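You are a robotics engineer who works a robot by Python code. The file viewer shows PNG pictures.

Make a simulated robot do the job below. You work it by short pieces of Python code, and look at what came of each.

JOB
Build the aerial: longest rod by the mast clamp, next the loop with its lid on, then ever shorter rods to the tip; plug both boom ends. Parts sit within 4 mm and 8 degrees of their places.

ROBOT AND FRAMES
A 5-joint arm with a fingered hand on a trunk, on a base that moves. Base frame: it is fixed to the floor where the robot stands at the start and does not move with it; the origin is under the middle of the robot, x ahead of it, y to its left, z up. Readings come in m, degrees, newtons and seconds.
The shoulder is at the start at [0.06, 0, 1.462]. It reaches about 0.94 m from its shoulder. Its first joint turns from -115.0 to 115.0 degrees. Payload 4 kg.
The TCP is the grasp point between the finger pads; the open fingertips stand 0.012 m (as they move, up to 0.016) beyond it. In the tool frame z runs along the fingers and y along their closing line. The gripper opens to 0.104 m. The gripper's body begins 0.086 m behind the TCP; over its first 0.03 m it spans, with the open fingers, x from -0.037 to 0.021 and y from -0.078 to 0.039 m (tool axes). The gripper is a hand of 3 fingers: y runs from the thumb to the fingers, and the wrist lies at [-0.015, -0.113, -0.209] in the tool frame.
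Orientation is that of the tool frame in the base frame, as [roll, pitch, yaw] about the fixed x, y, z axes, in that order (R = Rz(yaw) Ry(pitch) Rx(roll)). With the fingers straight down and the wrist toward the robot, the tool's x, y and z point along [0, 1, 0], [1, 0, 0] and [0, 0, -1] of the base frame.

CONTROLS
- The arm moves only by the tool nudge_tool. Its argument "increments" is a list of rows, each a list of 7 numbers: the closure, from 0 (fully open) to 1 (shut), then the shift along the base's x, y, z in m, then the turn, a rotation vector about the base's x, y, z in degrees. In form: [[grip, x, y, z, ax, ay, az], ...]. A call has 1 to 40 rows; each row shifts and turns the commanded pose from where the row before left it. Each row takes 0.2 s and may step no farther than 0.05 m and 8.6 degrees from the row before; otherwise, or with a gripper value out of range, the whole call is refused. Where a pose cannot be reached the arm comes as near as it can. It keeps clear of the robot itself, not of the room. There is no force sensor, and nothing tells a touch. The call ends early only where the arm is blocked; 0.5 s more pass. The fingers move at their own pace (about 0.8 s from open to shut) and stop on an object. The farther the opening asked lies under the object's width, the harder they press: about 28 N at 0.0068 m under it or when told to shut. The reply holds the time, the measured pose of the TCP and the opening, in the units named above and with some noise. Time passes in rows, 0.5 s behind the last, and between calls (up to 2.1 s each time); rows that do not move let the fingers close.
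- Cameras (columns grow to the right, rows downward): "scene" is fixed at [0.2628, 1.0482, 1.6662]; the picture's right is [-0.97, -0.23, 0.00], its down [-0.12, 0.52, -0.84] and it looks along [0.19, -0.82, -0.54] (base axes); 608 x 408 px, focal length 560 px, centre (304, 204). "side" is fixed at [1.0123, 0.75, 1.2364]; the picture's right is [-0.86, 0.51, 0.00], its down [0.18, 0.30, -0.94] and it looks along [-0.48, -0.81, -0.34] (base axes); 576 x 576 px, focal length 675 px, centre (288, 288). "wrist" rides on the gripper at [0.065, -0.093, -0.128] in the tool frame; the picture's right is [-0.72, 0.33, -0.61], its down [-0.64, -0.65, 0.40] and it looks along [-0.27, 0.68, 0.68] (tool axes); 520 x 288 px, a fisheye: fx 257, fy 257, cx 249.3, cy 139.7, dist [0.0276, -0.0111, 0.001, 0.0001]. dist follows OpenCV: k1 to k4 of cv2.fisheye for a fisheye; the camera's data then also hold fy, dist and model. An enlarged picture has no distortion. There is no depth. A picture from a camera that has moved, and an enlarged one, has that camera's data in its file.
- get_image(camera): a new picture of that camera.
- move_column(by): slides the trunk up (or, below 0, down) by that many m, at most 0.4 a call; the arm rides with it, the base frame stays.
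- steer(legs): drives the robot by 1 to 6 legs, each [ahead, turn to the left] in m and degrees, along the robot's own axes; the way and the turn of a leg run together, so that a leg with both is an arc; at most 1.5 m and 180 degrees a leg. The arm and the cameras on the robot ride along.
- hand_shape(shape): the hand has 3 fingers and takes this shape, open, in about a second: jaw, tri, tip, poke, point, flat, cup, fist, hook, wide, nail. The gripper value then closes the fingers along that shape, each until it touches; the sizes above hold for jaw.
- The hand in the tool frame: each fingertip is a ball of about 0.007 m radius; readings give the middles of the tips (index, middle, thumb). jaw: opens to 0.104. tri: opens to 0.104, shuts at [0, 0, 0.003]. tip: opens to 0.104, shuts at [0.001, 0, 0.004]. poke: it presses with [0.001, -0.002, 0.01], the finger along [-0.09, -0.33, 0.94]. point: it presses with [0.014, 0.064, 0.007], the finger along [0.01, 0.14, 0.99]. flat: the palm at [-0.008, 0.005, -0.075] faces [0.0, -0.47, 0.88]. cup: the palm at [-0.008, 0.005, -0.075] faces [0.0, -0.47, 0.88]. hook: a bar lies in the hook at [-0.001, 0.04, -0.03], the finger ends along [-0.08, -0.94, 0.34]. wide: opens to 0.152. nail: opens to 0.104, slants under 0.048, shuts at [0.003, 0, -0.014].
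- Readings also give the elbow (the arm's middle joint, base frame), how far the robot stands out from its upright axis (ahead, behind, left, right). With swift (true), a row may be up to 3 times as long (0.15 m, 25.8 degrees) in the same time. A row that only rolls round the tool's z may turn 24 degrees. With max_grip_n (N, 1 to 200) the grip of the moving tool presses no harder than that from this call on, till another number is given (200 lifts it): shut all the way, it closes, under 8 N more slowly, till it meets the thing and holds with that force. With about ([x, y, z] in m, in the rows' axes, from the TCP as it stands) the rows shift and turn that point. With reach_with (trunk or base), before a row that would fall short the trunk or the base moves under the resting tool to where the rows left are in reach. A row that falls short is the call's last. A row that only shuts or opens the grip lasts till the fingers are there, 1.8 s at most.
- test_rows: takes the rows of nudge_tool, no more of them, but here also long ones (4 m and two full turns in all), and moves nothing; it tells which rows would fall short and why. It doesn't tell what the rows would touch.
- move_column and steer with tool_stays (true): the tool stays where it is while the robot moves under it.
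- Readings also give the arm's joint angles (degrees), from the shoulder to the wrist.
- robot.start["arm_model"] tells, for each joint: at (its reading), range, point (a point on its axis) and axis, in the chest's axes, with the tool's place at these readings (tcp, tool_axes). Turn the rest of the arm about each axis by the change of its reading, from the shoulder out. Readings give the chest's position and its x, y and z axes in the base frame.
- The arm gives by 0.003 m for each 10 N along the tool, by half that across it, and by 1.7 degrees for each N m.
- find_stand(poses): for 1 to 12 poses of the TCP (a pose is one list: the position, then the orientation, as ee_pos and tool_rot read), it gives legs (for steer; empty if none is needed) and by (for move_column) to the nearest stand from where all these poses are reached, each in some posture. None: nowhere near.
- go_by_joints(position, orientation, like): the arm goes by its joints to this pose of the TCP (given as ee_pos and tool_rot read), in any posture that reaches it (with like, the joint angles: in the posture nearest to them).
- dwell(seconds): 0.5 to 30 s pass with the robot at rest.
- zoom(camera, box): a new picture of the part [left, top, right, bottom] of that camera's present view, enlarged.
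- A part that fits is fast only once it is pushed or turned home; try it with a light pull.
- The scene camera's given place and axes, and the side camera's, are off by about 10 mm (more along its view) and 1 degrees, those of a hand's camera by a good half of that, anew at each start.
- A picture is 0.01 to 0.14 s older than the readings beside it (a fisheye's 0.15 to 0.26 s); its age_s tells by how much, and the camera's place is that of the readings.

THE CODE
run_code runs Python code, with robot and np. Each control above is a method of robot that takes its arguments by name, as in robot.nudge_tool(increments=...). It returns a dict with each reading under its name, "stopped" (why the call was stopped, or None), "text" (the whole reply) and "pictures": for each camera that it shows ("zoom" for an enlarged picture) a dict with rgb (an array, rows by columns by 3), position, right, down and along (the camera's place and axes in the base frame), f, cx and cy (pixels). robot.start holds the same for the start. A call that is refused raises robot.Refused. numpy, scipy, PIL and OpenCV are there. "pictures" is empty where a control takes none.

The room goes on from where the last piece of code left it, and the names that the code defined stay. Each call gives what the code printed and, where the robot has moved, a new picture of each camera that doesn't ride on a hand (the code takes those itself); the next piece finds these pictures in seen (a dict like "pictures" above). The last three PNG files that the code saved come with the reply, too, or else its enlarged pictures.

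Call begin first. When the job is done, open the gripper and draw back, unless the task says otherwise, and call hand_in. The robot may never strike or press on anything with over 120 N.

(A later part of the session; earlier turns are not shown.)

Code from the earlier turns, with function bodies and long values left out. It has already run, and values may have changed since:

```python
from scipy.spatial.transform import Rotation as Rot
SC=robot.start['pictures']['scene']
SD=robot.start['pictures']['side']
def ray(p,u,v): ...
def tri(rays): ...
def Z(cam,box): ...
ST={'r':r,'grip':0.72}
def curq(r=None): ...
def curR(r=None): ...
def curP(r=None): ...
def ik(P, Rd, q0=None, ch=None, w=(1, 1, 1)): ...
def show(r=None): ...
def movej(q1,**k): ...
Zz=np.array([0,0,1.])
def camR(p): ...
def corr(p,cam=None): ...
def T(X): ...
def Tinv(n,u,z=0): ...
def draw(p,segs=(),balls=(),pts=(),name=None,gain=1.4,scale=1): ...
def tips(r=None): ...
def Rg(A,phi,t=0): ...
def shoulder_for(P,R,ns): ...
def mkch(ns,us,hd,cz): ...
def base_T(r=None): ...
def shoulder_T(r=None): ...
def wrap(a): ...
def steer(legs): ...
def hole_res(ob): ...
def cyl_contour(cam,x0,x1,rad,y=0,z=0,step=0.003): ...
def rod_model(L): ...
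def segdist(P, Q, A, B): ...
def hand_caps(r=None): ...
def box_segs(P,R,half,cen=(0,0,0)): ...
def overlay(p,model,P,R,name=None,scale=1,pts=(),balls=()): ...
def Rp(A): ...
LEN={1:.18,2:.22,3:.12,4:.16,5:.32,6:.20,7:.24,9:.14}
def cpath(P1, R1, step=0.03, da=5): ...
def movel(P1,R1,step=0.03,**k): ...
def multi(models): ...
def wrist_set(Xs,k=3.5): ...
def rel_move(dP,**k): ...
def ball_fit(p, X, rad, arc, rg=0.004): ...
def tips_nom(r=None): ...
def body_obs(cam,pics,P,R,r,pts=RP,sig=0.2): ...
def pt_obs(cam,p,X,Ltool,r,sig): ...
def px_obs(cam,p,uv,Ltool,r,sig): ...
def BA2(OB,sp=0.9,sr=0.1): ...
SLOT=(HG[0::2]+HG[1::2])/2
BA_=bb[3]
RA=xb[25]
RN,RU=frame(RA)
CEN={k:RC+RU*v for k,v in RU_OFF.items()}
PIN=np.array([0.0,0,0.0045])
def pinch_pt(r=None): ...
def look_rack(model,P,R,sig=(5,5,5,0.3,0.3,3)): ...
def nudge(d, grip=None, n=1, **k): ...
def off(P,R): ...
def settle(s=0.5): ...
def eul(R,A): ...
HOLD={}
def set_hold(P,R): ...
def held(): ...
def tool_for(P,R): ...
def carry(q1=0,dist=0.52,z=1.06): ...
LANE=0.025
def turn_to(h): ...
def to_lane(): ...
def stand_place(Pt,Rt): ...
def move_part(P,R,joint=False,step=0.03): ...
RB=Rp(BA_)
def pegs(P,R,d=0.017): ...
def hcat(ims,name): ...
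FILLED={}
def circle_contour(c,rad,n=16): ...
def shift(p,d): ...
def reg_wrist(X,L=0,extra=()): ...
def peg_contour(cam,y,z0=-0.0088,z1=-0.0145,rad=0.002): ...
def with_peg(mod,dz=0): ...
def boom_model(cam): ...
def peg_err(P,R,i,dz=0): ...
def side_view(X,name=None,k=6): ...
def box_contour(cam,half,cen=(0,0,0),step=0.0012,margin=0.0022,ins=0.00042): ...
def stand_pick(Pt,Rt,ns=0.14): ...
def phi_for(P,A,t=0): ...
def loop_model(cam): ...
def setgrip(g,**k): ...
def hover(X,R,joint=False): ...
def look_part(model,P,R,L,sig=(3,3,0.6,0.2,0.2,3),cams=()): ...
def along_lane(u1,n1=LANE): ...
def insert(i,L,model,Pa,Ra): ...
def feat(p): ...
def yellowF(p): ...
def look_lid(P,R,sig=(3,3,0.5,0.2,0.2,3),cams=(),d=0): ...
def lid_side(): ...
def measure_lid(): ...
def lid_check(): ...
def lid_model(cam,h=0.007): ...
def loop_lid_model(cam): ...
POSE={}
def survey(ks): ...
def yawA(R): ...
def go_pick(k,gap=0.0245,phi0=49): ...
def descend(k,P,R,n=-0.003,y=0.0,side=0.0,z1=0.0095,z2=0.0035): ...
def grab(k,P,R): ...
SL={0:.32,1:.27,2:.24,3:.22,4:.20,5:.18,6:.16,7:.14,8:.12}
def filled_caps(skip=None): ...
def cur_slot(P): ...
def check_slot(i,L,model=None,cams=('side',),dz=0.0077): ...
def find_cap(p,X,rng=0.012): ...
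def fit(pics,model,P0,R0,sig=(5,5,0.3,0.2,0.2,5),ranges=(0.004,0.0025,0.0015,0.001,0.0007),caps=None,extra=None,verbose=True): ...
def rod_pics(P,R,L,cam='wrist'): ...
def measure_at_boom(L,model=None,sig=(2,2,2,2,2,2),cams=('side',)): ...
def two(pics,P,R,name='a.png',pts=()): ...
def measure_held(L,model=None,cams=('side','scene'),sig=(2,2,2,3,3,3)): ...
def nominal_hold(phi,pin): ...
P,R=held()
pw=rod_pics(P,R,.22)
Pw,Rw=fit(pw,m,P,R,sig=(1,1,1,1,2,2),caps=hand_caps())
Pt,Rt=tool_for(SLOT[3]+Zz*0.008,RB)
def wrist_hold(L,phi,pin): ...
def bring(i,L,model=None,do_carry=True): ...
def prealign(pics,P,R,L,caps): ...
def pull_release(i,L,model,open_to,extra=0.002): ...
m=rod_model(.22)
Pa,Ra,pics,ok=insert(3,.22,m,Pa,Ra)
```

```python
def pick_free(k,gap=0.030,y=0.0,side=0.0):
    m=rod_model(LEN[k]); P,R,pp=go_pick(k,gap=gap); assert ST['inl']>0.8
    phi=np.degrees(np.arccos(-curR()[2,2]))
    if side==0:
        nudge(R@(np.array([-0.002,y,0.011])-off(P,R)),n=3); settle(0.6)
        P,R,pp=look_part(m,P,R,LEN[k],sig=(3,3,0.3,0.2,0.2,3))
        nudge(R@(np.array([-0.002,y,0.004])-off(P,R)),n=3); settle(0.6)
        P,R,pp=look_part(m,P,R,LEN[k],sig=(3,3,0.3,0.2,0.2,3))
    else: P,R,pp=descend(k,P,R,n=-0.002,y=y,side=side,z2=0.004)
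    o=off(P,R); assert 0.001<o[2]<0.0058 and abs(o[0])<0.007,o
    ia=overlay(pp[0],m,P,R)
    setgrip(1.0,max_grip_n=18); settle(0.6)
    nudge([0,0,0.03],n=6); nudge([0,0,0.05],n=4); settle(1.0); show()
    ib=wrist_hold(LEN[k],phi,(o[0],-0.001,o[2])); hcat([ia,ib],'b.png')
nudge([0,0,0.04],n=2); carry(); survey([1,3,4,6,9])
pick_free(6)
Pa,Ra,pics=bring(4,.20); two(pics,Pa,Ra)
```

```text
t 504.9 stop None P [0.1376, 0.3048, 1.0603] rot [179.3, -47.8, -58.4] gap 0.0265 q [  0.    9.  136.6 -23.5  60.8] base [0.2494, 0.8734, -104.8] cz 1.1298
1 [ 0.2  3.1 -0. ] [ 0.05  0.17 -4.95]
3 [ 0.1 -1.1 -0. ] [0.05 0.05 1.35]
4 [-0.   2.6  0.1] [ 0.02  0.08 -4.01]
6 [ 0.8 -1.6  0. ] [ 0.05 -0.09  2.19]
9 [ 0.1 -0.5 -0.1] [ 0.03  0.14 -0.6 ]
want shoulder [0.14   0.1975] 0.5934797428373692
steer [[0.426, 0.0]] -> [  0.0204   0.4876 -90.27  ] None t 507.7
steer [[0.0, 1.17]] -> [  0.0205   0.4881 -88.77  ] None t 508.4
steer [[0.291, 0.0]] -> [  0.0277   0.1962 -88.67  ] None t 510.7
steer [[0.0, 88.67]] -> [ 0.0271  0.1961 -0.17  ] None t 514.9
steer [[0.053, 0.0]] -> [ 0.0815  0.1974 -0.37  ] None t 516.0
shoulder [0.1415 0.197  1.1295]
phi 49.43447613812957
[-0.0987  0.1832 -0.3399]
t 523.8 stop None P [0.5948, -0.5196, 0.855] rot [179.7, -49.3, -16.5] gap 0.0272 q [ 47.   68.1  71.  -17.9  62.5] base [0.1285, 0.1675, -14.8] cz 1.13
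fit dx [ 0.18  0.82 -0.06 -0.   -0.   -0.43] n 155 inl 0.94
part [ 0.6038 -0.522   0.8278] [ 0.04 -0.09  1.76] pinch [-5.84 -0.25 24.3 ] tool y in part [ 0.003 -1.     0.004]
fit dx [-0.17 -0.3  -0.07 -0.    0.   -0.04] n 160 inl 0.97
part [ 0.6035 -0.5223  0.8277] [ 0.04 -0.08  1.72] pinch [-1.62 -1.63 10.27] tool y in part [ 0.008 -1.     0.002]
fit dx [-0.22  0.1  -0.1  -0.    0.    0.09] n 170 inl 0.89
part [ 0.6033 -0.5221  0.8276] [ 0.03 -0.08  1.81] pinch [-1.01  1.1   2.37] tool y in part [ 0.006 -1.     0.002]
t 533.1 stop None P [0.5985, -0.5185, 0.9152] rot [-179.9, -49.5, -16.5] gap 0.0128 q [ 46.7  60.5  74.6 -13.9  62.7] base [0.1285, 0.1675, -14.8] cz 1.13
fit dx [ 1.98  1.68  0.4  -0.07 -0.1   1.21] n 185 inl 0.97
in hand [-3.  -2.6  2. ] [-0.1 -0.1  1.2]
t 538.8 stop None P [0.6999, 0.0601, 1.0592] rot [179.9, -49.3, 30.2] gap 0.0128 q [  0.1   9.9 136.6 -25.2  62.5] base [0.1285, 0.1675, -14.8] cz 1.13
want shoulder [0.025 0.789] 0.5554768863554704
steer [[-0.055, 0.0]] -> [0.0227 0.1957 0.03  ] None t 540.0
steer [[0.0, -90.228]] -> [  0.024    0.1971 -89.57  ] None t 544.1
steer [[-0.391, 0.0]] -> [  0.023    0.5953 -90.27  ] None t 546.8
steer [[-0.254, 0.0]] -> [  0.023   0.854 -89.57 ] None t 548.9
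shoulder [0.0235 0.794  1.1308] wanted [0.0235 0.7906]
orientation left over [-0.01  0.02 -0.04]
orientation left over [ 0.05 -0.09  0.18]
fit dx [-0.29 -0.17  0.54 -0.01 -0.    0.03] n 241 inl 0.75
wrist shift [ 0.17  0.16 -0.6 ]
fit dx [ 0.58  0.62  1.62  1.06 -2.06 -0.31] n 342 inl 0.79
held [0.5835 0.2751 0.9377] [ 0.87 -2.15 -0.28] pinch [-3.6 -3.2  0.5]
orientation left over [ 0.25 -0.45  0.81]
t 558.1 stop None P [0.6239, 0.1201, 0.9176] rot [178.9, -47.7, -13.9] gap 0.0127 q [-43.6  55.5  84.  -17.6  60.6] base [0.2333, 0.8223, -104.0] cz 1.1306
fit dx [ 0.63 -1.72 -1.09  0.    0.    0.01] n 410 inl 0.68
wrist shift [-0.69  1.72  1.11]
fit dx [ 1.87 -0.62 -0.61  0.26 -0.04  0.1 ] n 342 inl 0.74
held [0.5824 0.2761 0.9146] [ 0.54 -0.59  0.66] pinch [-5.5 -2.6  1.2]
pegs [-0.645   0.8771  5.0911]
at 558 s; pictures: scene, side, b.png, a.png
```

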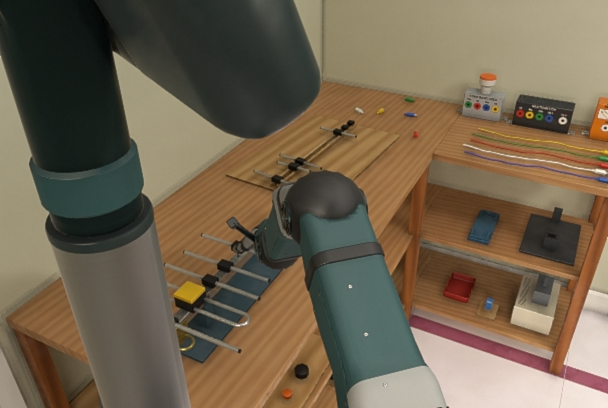

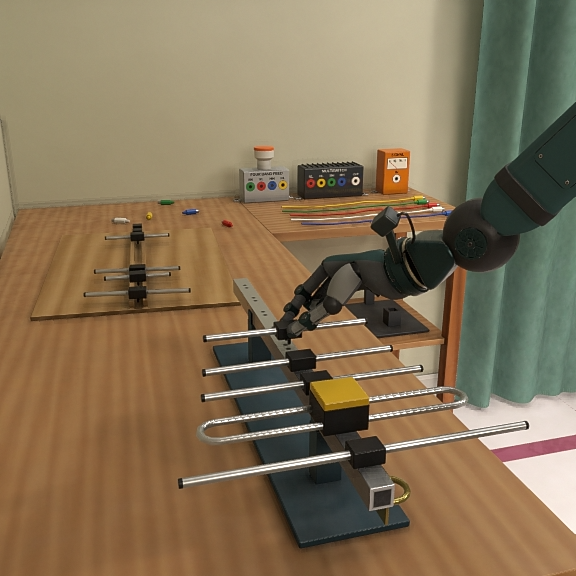

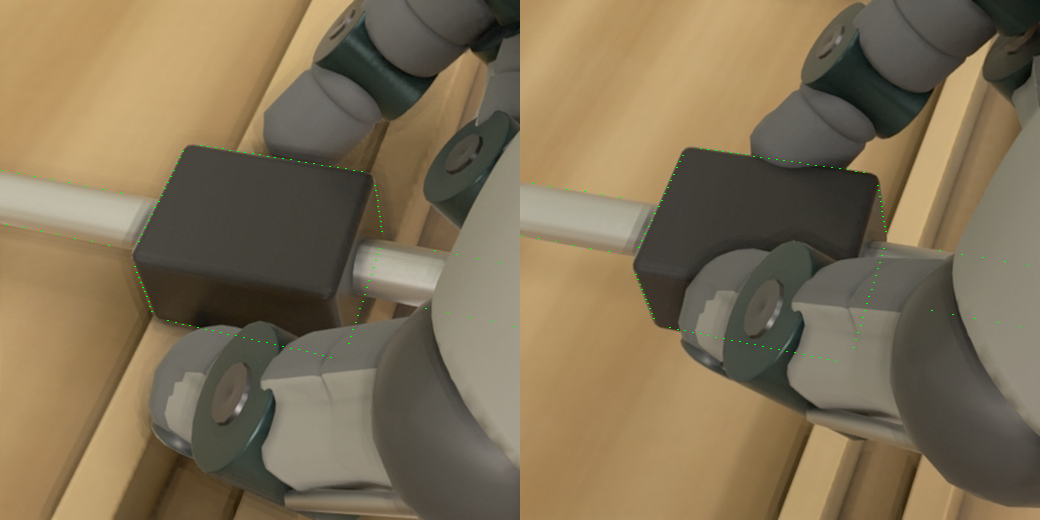

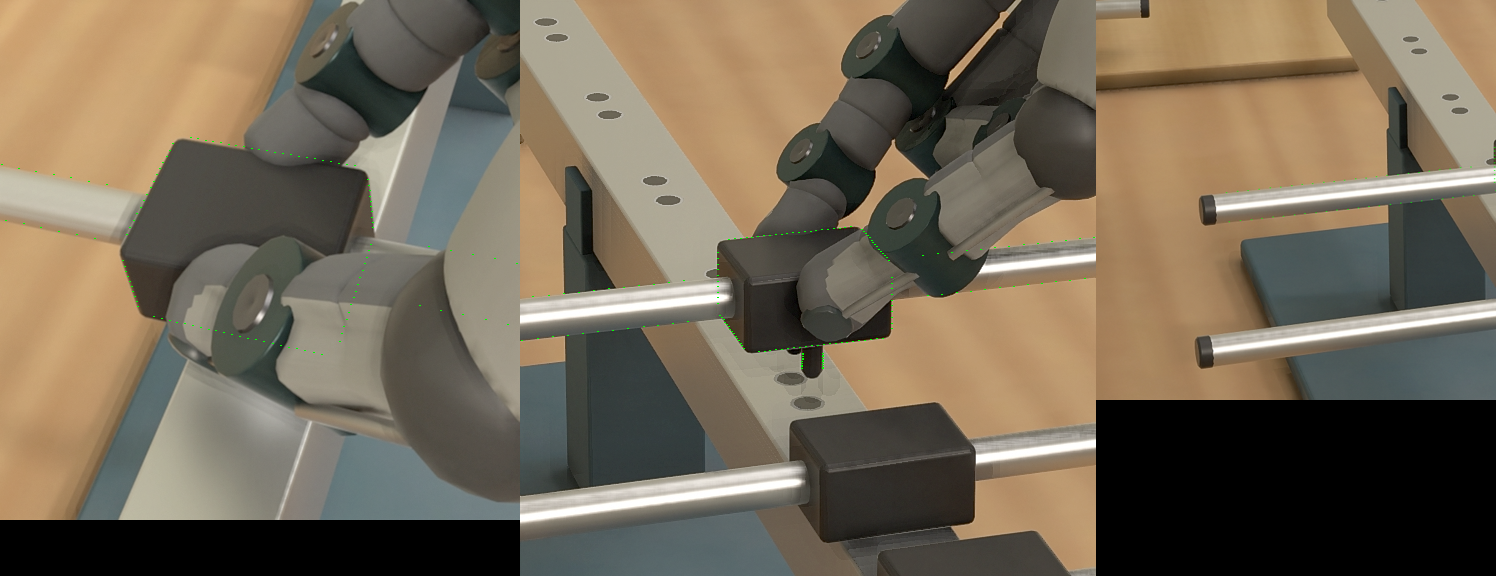

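```python
def finish(i,Pa,Ra):
    L=SL[i]; m=rod_model(L)
    Pa,Ra,pics,ok=insert(i,L,m,Pa,Ra); print('HOME',ok)
    if ok: ok=pull_release(i,L,m,0.72); print('FAST',ok)
    else: two(pics,Pa,Ra,'a.png')
    return ok
finish(4,Pa,Ra)
```

```text
fit dx [-0.16 -0.89 -0.73 -0.01  0.    0.02] n 432 inl 0.67
wrist shift [0.07 0.88 0.71]
fit dx [-2.21  0.83  1.33  0.42 -0.    0.03] n 334 inl 0.67
held [0.5824 0.2764 0.9118] [ 0.96 -0.59  0.69] pinch [-3.2 -3.4 -0.1]
PEGS [-0.646   1.2308  2.3116]
fit dx [-0.04  0.59  0.69 -0.    0.   -0.01] n 431 inl 0.72
wrist shift [ 0.06 -0.59 -0.69]
fit dx [ 1.22  0.95 -0.91  0.18  0.12 -0.18] n 325 inl 0.72
held [0.5829 0.2746 0.9112] [ 1.01 -0.47  0.46] pinch [-4.5 -4.4  0.8]
PEGS [-0.1834 -0.4885  1.7186]
fit dx [-0.84  0.63  1.03 -0.    0.   -0.01] n 429 inl 0.73
wrist shift [ 0.9  -0.63 -1.04]
fit dx [-2.5  -0.07  0.39 -0.18  0.38 -0.04] n 321 inl 0.77
held [0.5833 0.2755 0.9063] [ 0.96 -0.09  0.47] pinch [-2.  -4.3  0.4]
PEGS in [ 0.166   0.3326 -3.1555]
t 564.7 stop None P [0.6267, 0.1178, 0.9054] rot [178.2, -48.1, -13.3] gap 0.0126 q [-43.7  57.6  82.8 -19.   60.6] base [0.2333, 0.8223, -104.0] cz 1.1306
fit dx [-0.12 -0.21  0.36  0.01  0.   -0.02] n 461 inl 0.74
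wrist shift [ 0.21  0.22 -0.33]
fit dx [-0.21  0.27 -1.27  0.67  0.41 -3.17] n 324 inl 0.73
held [0.5828 0.275  0.9005] [ 1.18 -0.03 -2.61] pinch [-1.5 -4.7  1.7]
PEGS home [-0.3133 -0.0395 -9.0078]
HOME True
hand rose 2.1
fit dx [-0.01 -0.03  0.43  0.19 -0.54 -0.93] n 148 inl 0.84
slot 5 off [-0.01 -0.03  0.43] [ 0.2  -0.54 -0.93]
t 572.3 stop None P [0.6254, 0.1208, 0.9674] rot [178.7, -47.7, -13.6] gap 0.0267 q [-43.7  50.   85.1 -13.2  60.6] base [0.2333, 0.8223, -104.0] cz 1.1308
fit dx [ 0.08 -0.09  0.4   0.26 -0.34 -1.4 ] n 229 inl 0.89
slot 5 off [ 0.08 -0.09  0.4 ] [ 0.26 -0.34 -1.4 ]
FAST True
at 572 s; pictures: scene, side, a.png
```

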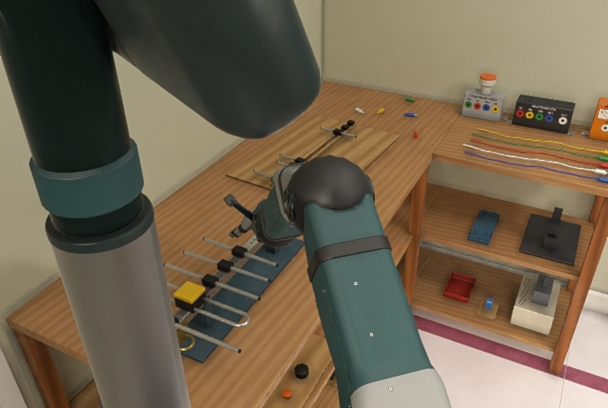

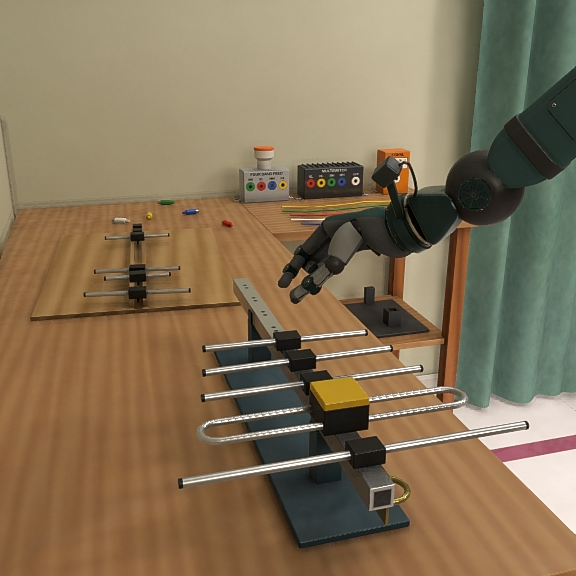

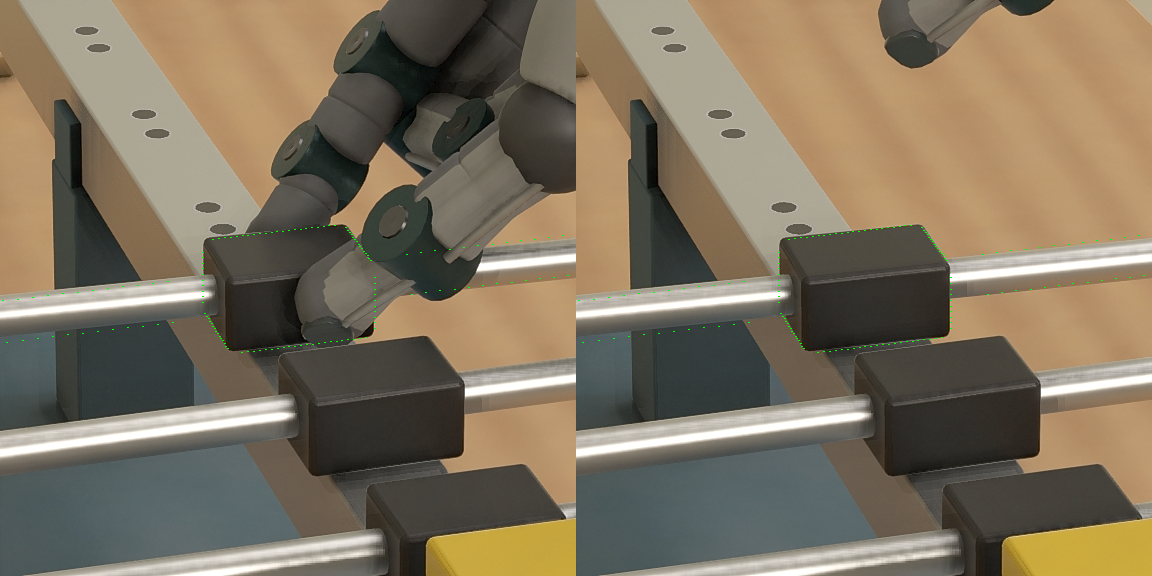

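```python
def go_pick(k,gap=0.0245,phi0=49):
    P,R=POSE[k]; A=float(np.clip(yawA(R),RA-2,RA+1.0)); X=P-RN*0.006+Zz*0.006
    while shoulder_for(X,Rg(A,phi0),0.14)[1]>0.645: phi0+=0.5
    stand_pick(X,Rg(A,phi0))
    setgrip(1-gap/0.104,max_grip_n=16)
    phi=phi_for(P,A); print('phi',phi); assert phi<56
    hover(P+Zz*0.15-RN*0.01,Rg(A,phi),joint=True); print(hover(P+Zz*0.022-RN*0.004,Rg(A,phi))); settle(0.7); show()
    return look_part(rod_model(LEN[k]),P,R,LEN[k],sig=(3,3,0.3,0.2,0.2,3))
nudge([0,0,0.04],n=2); carry(); survey([1,3,4,9])
pick_free(1)
Pa,Ra,pics=bring(5,.18); two(pics,Pa,Ra)
```

```text
t 577.9 stop None P [0.1312, 0.248, 1.059] rot [178.9, -47.4, -57.3] gap 0.0267 q [ -0.2   9.4 136.3 -23.6  60.5] base [0.2333, 0.8223, -104.0] cz 1.1308
1 [0.2 3.1 0. ] [ 0.06  0.22 -5.07]
3 [ 0.1 -1.1 -0. ] [0.07 0.06 1.33]
4 [0.  2.6 0.1] [ 0.02  0.09 -4.01]
9 [ 0.1 -0.5 -0.1] [ 0.05  0.18 -0.63]
want shoulder [0.14   0.4746] 0.6444728764313943
steer [[0.377, 0.0]] -> [  0.0258   0.4707 -89.37  ] None t 580.3
steer [[0.0, 89.37]] -> [ 0.0256  0.4702 -1.27  ] None t 584.4
steer [[0.054, 0.0]] -> [ 0.0785  0.4677 -1.17  ] None t 585.8
shoulder [0.1385 0.4665 1.1305]
phi 52.900811420986315
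[ 0.0195 -0.038   0.0775]
t 593.1 stop None P [0.6639, -0.3187, 0.8518] rot [-179.9, -53.0, -20.0] gap 0.0267 q [ 47.4  78.   51.9 -11.3  65.5] base [0.1952, 0.4362, -15.6] cz 1.1305
fit dx [-0.06 -0.37 -0.03 -0.01 -0.    0.16] n 143 inl 0.92
part [ 0.6712 -0.3195  0.8278] [ 0.05  0.22 -4.92] pinch [-3.54 -1.96 21.3 ] tool y in part [ 0.063 -0.998  0.   ]
fit dx [-0.17  0.3  -0.06 -0.   -0.01  0.16] n 148 inl 0.97
part [ 0.6712 -0.3191  0.8277] [ 0.04  0.21 -4.76] pinch [-2.26  0.59 11.58] tool y in part [ 0.059 -0.998 -0.001]
fit dx [ 0.34  0.77 -0.09 -0.01  0.    0.2 ] n 155 inl 0.94
part [ 0.6718 -0.3186  0.8276] [ 0.03  0.22 -4.56] pinch [-1.88  0.45  5.48] tool y in part [ 0.055 -0.998 -0.001]
t 603.0 stop None P [0.6668, -0.3176, 0.9146] rot [-179.8, -53.4, -20.2] gap 0.0129 q [47.2 69.5 57.9 -8.9 66. ] base [0.1952, 0.4362, -15.6] cz 1.1305
fit dx [ 3.19  0.46  1.93  0.03 -0.83 -1.4 ] n 70 inl 0.37
in hand [-5.  -1.6  3.6] [ 0.  -0.8 -1.4]
Traceback (most recent call last):
  File "code71", line 11, in <module>
    pick_free(1)
    ~~~~~~~~~^^^
  File "code69", line 15, in pick_free
    ib=wrist_hold(LEN[k],phi,(o[0],-0.001,o[2])); hcat([ia,ib],'b.png')
  File "code67", line 5, in wrist_hold
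    assert ST['inl']>0.7 and np.abs(dr).max()<5
           ^^^^^^^^^^^^^^^^^^^^^^^^^^^^^^^^^^^^
AssertionError
at 603 s; pictures: scene, side, 1402_zoom.png, 1403_zoom.png, 1404_zoom.png
```

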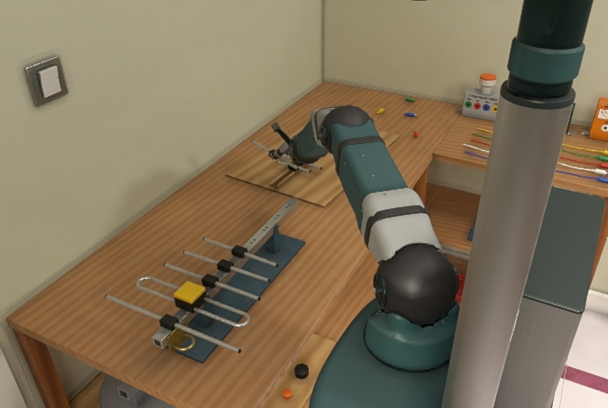

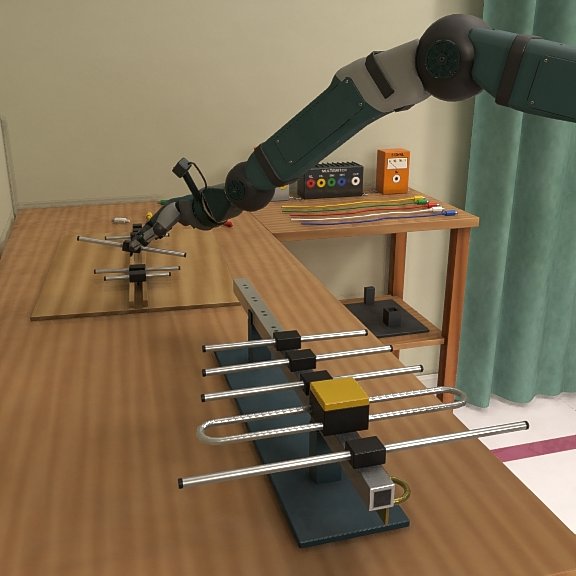

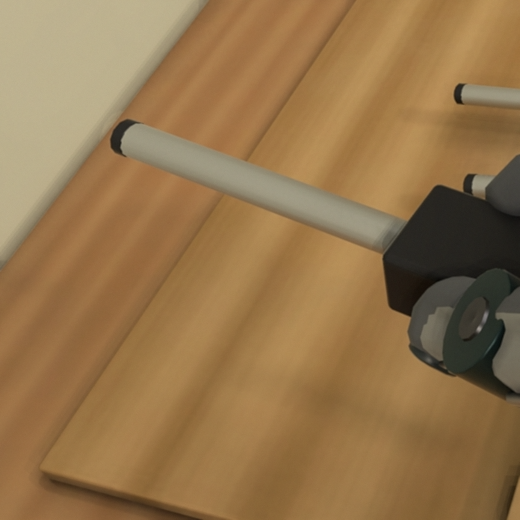

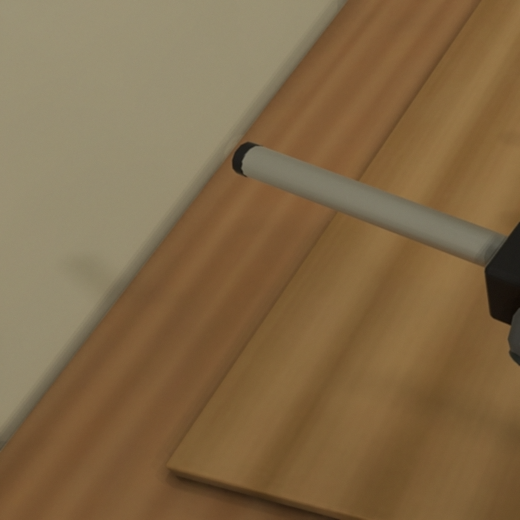

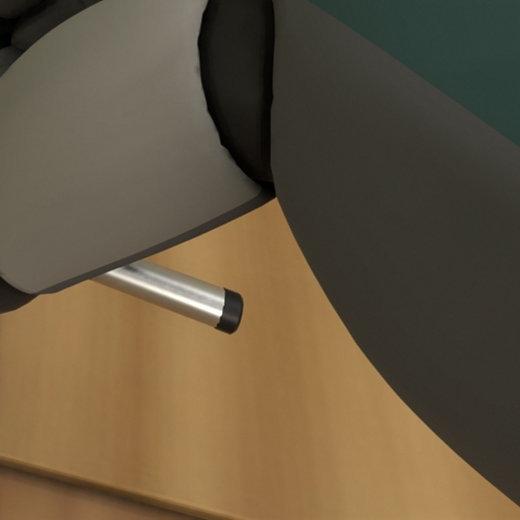

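```python
P,R=held(); m=rod_model(.18)
zs_=Z('side',[65,180,200,315]); zc_=Z('scene',[240,125,330,185])
A_,e1=tri([ray(corr(SD),78.5,238.5),ray(corr(SC),253.5,141.5)]); B_,e2=tri([ray(corr(SD),185,255),ray(corr(SC),310,172)])
print(A_,B_,e1,e2,np.linalg.norm(A_-B_))
R1=R@Rot.from_euler('y',-10,degrees=True).as_matrix(); pw=rod_pics(P,R1,.18)+rod_pics(P,R1,.18,'side')+rod_pics(P,R1,.18,'scene')
Pw,Rw=fit(pw,m,P,R1,sig=(2,2,2,4,4,4),caps=hand_caps()); print(eul(Rw,RA),off(Pw,Rw)*1000)
hcat([overlay(pw[0],m,Pw,Rw),overlay(pw[-5],m,Pw,Rw),overlay(pw[-2],m,Pw,Rw)],'a.png'); print(ST['r']['fingertips'])
```

```text
[ 0.7517 -0.3593  0.9244] [ 0.576  -0.3219  0.8719] [0.0012528119267301717, 0.0012528119267299562] [0.008863651747990328, 0.008863651747990019] 0.18710942742960993
fit dx [ 2.26  3.38  4.19  5.72 -0.79 -6.19] n 762 inl 0.68
[  7.02 -10.81  -7.75] [-2.6499 -4.5136  2.0207]
[[0.0023, 0.0134, 0.0046], [-0.0094, -0.0019, -0.0576], [0.0044, -0.0171, 0.0034]]
at 603 s; pictures: a.png
```

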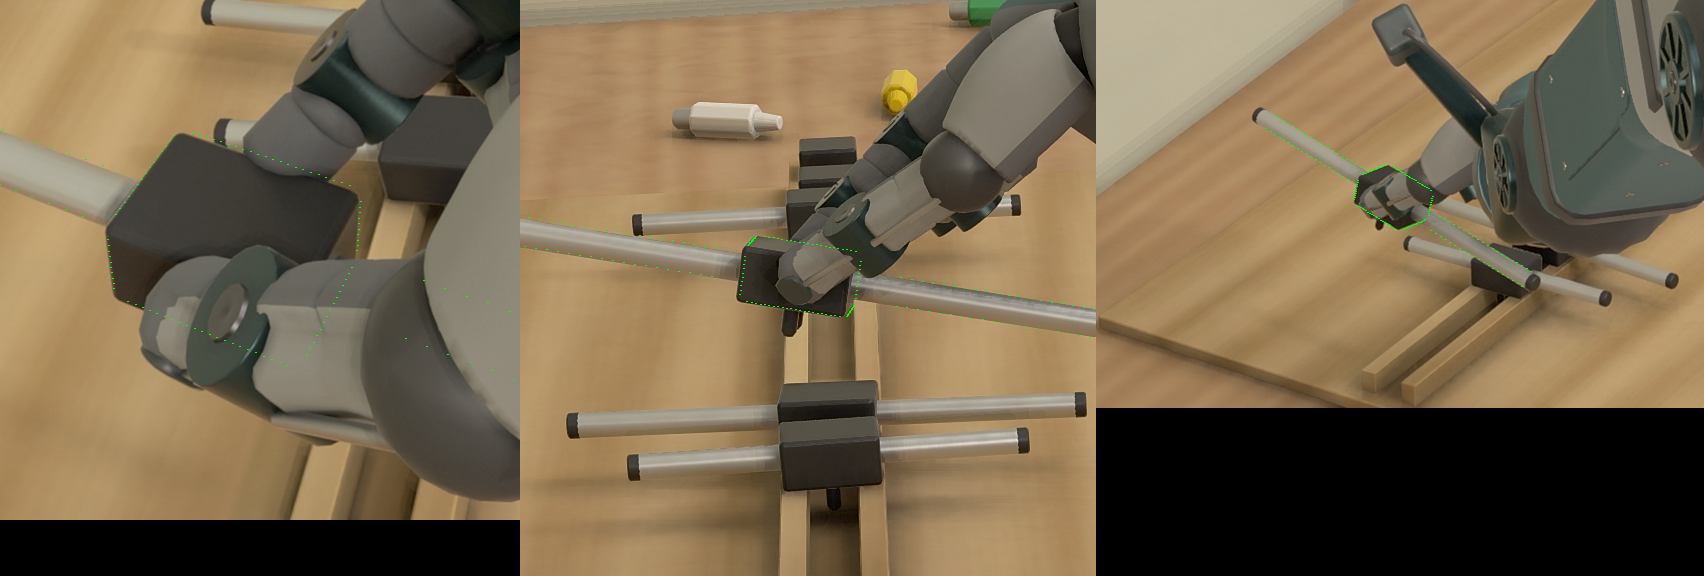

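```python
set_hold(Pw,Rw)
def level_target(Pp):
    # tool pose that holds the part level at Pp, yaw as the arm allows
    A=yawA(held()[1]); q=curq()
    for _ in range(6):
        Pt,Rt=tool_for(Pp,Rp(A)); q,e,eo=ik(Pt,Rt,q0=q,w=(1,1,0.01)); A-=eo[2]
    return A,q,e,eo
Pp=CEN[1]-RU*0.02
A,q,e,eo=level_target(Pp+Zz*0.03); print(A,q,e,eo); A,q,e,eo=level_target(Pp); print(A,q,e,eo)
assert e<0.001 and abs(A-RA)<15
move_part(Pp+Zz*0.035,Rp(A),step=0.015); settle(1.0); show()
P,R=held(); pw=rod_pics(P,R,.18)+rod_pics(P,R,.18,'side')+rod_pics(P,R,.18,'scene')
Pw,Rw=fit(pw,m,P,R,sig=(2,2,2,4,4,4),caps=hand_caps()); print(eul(Rw,RA),off(Pw,Rw)*1000,Rp(RA).T@(Pw-Pp)*1000); set_hold(Pw,Rw)
hcat([overlay(pw[0],m,Pw,Rw),overlay(pw[-5],m,Pw,Rw),overlay(pw[-2],m,Pw,Rw)],'a.png')
```

```text
19.640482917789637 [48.7438 81.9452 37.9211  2.2849 51.703 ] 2.0014830212433605e-16 [-0. -0. -0.]
19.640482917789633 [48.7438 87.156  32.5278  2.4675 51.703 ] 3.7238012298709097e-16 [0. 0. 0.]
orientation left over [ 0.05 -0.11  0.19]
t 605.3 stop None P [0.6559, -0.3402, 0.869] rot [172.3, -41.9, -8.5] gap 0.014 q [48.5 80.  40.9  1.  51.9] base [0.1952, 0.4362, -15.6] cz 1.1305
fit dx [ 0.74 -3.41 -1.78 -1.93  1.81  4.13] n 665 inl 0.63
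[-1.91  1.62  2.86] [-3.5822 -0.9806  3.6583] [-1.3499 -0.8171 34.0874]
at 605 s; pictures: scene, side, a.png
```

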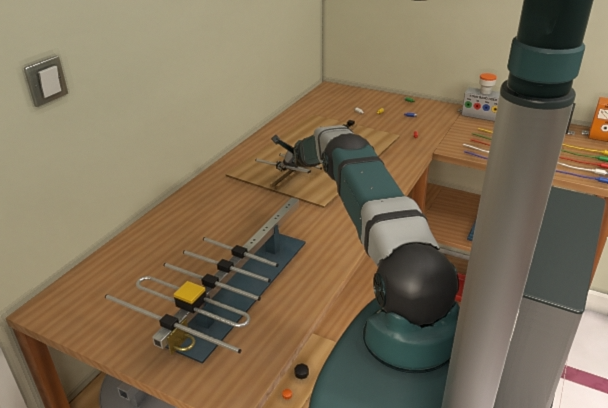

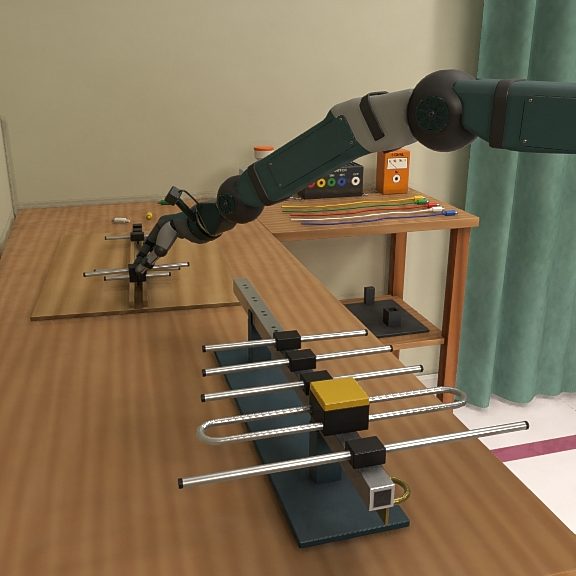

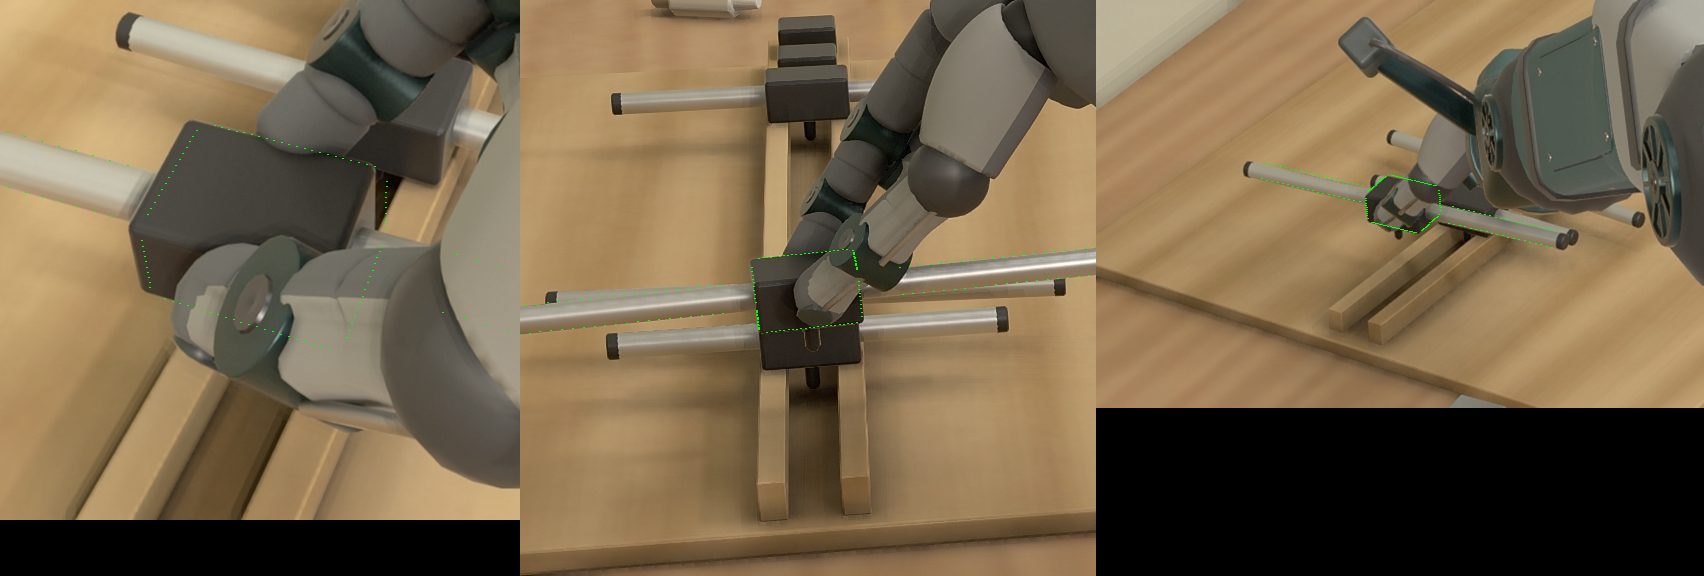

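```python
nudge(RN*0.0013-Zz*0.024,n=4); nudge(-Zz*0.0105,n=5); settle(0.6); show()
setgrip(1.0,max_grip_n=3); setgrip(1-0.032/0.104); settle(0.6)
nudge(Zz*0.025,n=3); settle(0.6)
POSE[1]=(Pp,Rp(RA-1)); survey([1]); survey([1]); P,R=POSE[1]
P,R,pp=look_part(m,P,R,.18,sig=(3,3,0.3,0.2,0.2,3)); POSE[1]=(P,R)
hcat([overlay(p,m,P,R) for p in pp[:2]],'a.png')
```

```text
t 608.5 stop None P [0.6578, -0.3418, 0.8358] rot [172.2, -42.0, -8.4] gap 0.0135 q [48.4 86.  34.5  1.4 52. ] base [0.1952, 0.4362, -15.6] cz 1.1305
1 [  0.4 -20.2   0. ] [ 0.01 -0.01  1.48]
1 [  0.4 -20.2   0. ] [ 0.03 -0.03  1.57]
fit dx [-0.38 -0.29 -0.06  0.   -0.01 -0.3 ] n 157 inl 0.99
part [ 0.6638 -0.3415  0.8278] [ 0.03 -0.04  1.27] pinch [-1.73 -2.06 28.81] tool y in part [ 0.065 -0.993  0.097]
at 613 s; pictures: scene, side, a.png
```

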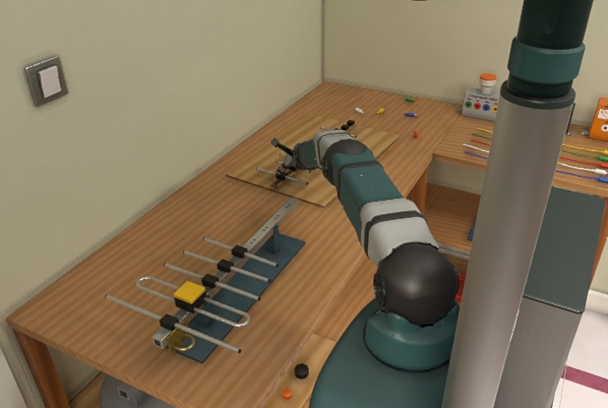

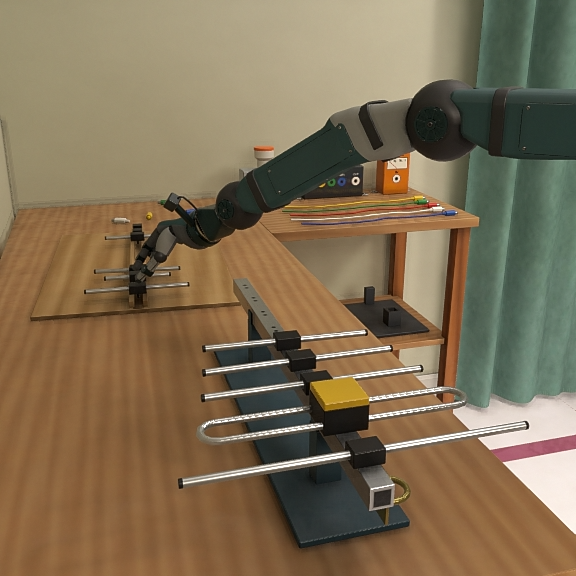

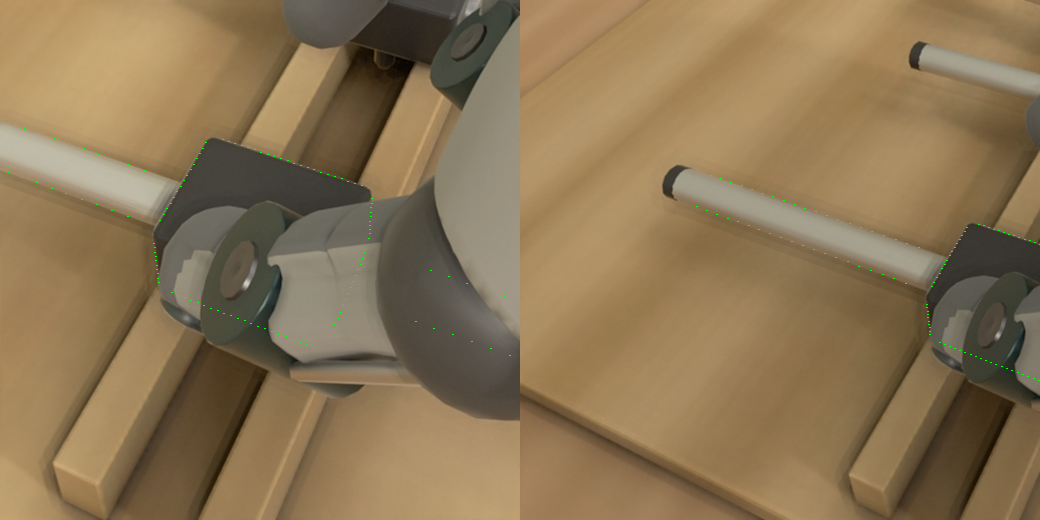

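```python
def take(k,P,R,gap=0.027,y=0.0,side=0.0,force=12):
    m=rod_model(LEN[k]); phi=np.degrees(np.arccos(-curR()[2,2]))
    if side==0:
        nudge(R@(np.array([-0.001,y,0.011])-off(P,R)),n=3); settle(0.6)
        P,R,pp=look_part(m,P,R,LEN[k],sig=(3,3,0.3,0.2,0.2,3))
        nudge(R@(np.array([-0.001,y,0.0028])-off(P,R)),n=3); settle(0.6)
        P,R,pp=look_part(m,P,R,LEN[k],sig=(3,3,0.3,0.2,0.2,3))
    else: P,R,pp=descend(k,P,R,n=-0.001,y=y,side=side,z2=0.003)
    o=off(P,R)
    if o[2]>0.004:
        nudge(Zz*(0.0028-o[2]),n=2); settle(0.6); P,R,pp=look_part(m,P,R,LEN[k],sig=(3,3,0.3,0.2,0.2,3)); o=off(P,R)
    assert 0.0003<o[2]<0.0048 and abs(o[0])<0.007,o
    ia=overlay(pp[0],m,P,R)
    setgrip(1.0,max_grip_n=force); settle(0.6)
    nudge([0,0,0.03],n=6); nudge([0,0,0.05],n=4); settle(1.0); show()
    ib=wrist_hold(LEN[k],phi,(o[0]-0.001,-0.001,o[2])); hcat([ia,ib],'b.png')
setgrip(1-0.027/0.104,max_grip_n=12)
A=yawA(R); phi=phi_for(P,A); print(A,phi)
print(hover(P+Zz*0.024-RN*0.002,Rg(A,phi))); settle(0.7); show()
P,R,pp=look_part(m,P,R,.18,sig=(3,3,0.3,0.2,0.2,3))
take(1,P,R)
```

```text
17.37441043038998 45.16995531747428
[ 0.0235 -0.0482  0.078 ]
t 615.1 stop None P [0.6571, -0.3407, 0.8545] rot [179.9, -44.7, -17.2] gap 0.0266 q [48.4 82.7 37.2  4.6 58.7] base [0.1952, 0.4362, -15.6] cz 1.1305
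fit dx [ 0.19  0.09 -0.06 -0.01  0.01  0.11] n 150 inl 0.97
part [ 0.664  -0.3414  0.8277] [ 0.02 -0.03  1.38] pinch [-3.6  -1.33 23.59] tool y in part [-0.    -1.     0.002]
fit dx [-0.84  0.79 -0.06 -0.   -0.01 -0.17] n 131 inl 0.94
part [ 0.6634 -0.3404  0.8277] [ 0.02 -0.04  1.21] pinch [ 0.36  0.01 11.55] tool y in part [ 0.006 -1.     0.   ]
fit dx [ 1.39 -0.73 -0.06 -0.   -0.    0.05] n 144 inl 0.92
part [ 0.6645 -0.3415  0.8276] [ 0.01 -0.04  1.26] pinch [-2.44  0.51  3.71] tool y in part [ 0.003 -1.    -0.001]
t 623.8 stop None P [0.659, -0.3398, 0.9121] rot [-179.9, -44.8, -17.4] gap 0.0176 q [48.3 74.5 43.7  6.3 58.8] base [0.1952, 0.4362, -15.6] cz 1.1305
fit dx [-0.68 -1.11  0.36 -0.1   0.09  0.41] n 164 inl 0.86
in hand [-2.8  0.1  3.3] [-0.1  0.1  0.4]
at 624 s; pictures: scene, side, b.png
```

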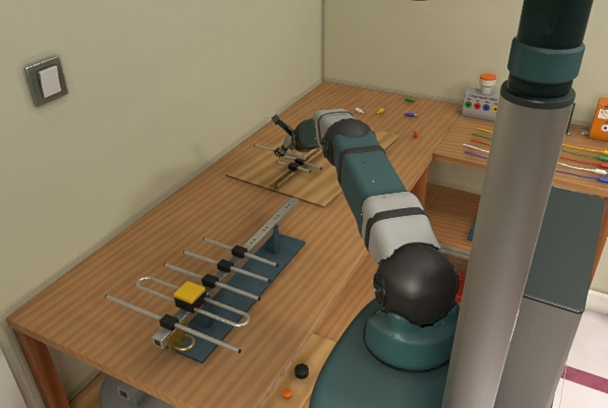

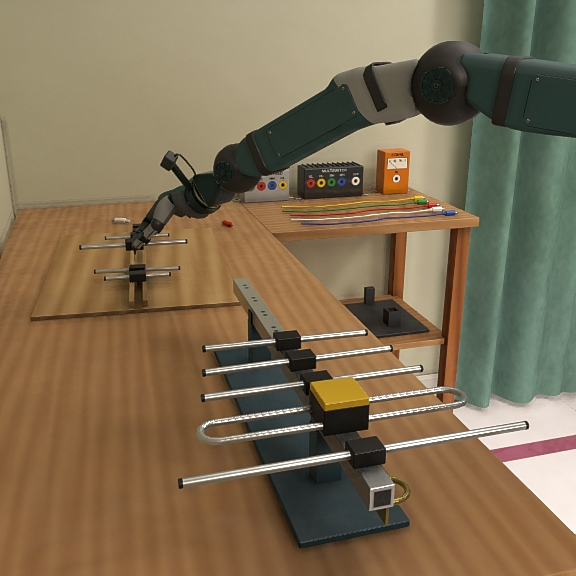

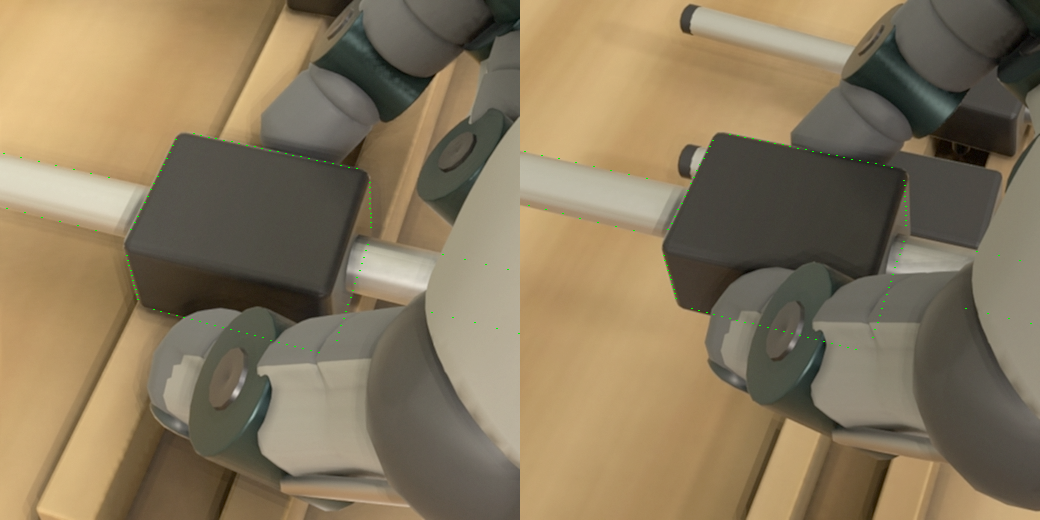

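```python
Pa,Ra,pics=bring(5,.18); two(pics,Pa,Ra,'b.png')
assert ST['inl']>0.6 and np.abs(eul(Ra,BA_)).max()<4
finish(5,Pa,Ra)
```

```text
t 630.4 stop None P [0.7594, 0.3104, 1.06] rot [179.8, -44.9, 31.1] gap 0.0182 q [  0.1   8.2 135.5 -19.3  58.8] base [0.1952, 0.4362, -15.6] cz 1.1305
want shoulder [0.025  0.7619] 0.5818170607959816
steer [[-0.054, 0.0]] -> [ 0.0262  0.4687 -1.47  ] None t 631.5
steer [[0.0, -88.332]] -> [  0.0267   0.4694 -89.17  ] None t 635.6
steer [[-0.353, 0.0]] -> [  0.021    0.8214 -89.17  ] None t 638.1
shoulder [0.0218 0.7614 1.1307] wanted [0.0218 0.7653]
orientation left over [ 0.02 -0.05  0.07]
orientation left over [ 0.04 -0.08  0.12]
fit dx [ 0.33 -1.09 -0.68 -0.   -0.    0.03] n 171 inl 0.7
wrist shift [-0.46  1.08  0.67]
fit dx [ 0.63  1.62  1.09 -0.41 -0.08  0.37] n 403 inl 0.78
held [0.5829 0.2215 0.9377] [-0.51 -0.19  0.37] pinch [-3.4 -1.5  2.2]
orientation left over [ 0.09 -0.16  0.26]
t 648.1 stop None P [0.6144, 0.0677, 0.9199] rot [-179.1, -45.0, -15.7] gap 0.0186 q [-42.1  57.4  77.3  -9.9  59.4] base [0.2249, 0.7909, -103.6] cz 1.1306
fit dx [-0.02 -0.55  0.51 -0.   -0.   -0.  ] n 309 inl 0.72
wrist shift [ 0.05  0.55 -0.53]
fit dx [-1.82  1.01  1.96  0.09  0.07 -0.17] n 402 inl 0.75
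held [0.5829 0.2217 0.9159] [ 0.21 -0.23 -0.07] pinch [-1.6 -2.5  0.3]
pegs [-0.2154  1.3668  6.417 ]
fit dx [ 0.23 -0.39 -0.99  0.   -0.    0.01] n 345 inl 0.72
wrist shift [-0.27  0.39  0.99]
fit dx [ 1.22 -2.05 -2.02  0.1   0.05 -0.09] n 352 inl 0.71
held [0.5826 0.2213 0.9112] [ 0.31 -0.18 -0.16] pinch [-2.8 -0.5  2.3]
PEGS [-0.5998  0.932   1.7213]
fit dx [-0.78 -0.97  0.97 -0.01  0.   -0.01] n 340 inl 0.71
wrist shift [ 0.82  0.96 -1.01]
fit dx [-1.55  0.31  2.23 -0.06 -0.   -0.03] n 362 inl 0.72
held [0.5837 0.2218 0.9121] [ 0.25 -0.18 -0.19] pinch [-1.2 -0.8  0.1]
PEGS [0.5655 1.4846 2.5504]
fit dx [ 0.26 -0.43 -0.05  0.    0.   -0.01] n 345 inl 0.73
wrist shift [-0.2   0.43  0.06]
fit dx [ 1.64 -0.42 -1.14  0.83  0.16  0.25] n 350 inl 0.73
held [0.5834 0.2192 0.9112] [ 0.93 -0.02  0.02] pinch [-2.9 -0.3  1.2]
PEGS [ 0.2284 -0.9617  1.6834]
fit dx [ 0.34 -0.37  0.56 -0.01  0.    0.01] n 384 inl 0.66
wrist shift [-0.38  0.37 -0.59]
fit dx [-0.85  0.93  0.05  0.32 -0.21  0.12] n 350 inl 0.75
held [0.583  0.2196 0.9049] [ 1.26 -0.23  0.14] pinch [-2.  -1.2  1.2]
PEGS in [-0.2028 -0.4729 -4.6027]
t 656.7 stop None P [0.6134, 0.0679, 0.9042] rot [-179.4, -45.0, -15.4] gap 0.0178 q [-42.   59.5  76.4 -11.2  59.3] base [0.2249, 0.7909, -103.6] cz 1.1306
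fit dx [ 1.43  0.05 -0.39  0.01  0.   -0.01] n 410 inl 0.68
wrist shift [-1.39 -0.05  0.43]
fit dx [ 2.11  0.33  0.18 -0.51  0.18 -0.35] n 356 inl 0.77
held [0.5831 0.2202 0.9005] [ 0.67 -0.04 -0.08] pinch [-4.1 -1.6  1. ]
PEGS home [-0.1609 -0.0532 -8.9964]
HOME True
hand rose 2.6
fit dx [-0.01 -0.05  0.44  0.45 -0.09  0.23] n 193 inl 0.83
slot 6 off [-0.01 -0.05  0.44] [ 0.45 -0.09  0.23]
t 664.1 stop None P [0.6135, 0.0688, 0.9697] rot [-179.4, -44.9, -15.5] gap 0.0282 q [-42.   52.1  78.5  -5.8  59.4] base [0.2249, 0.7909, -103.6] cz 1.13
fit dx [ 0.06 -0.12  0.39  0.34 -0.14  0.24] n 263 inl 0.89
slot 6 off [ 0.06 -0.12  0.39] [ 0.34 -0.14  0.24]
FAST True
at 664 s; pictures: scene, side, b.png, a.png
```

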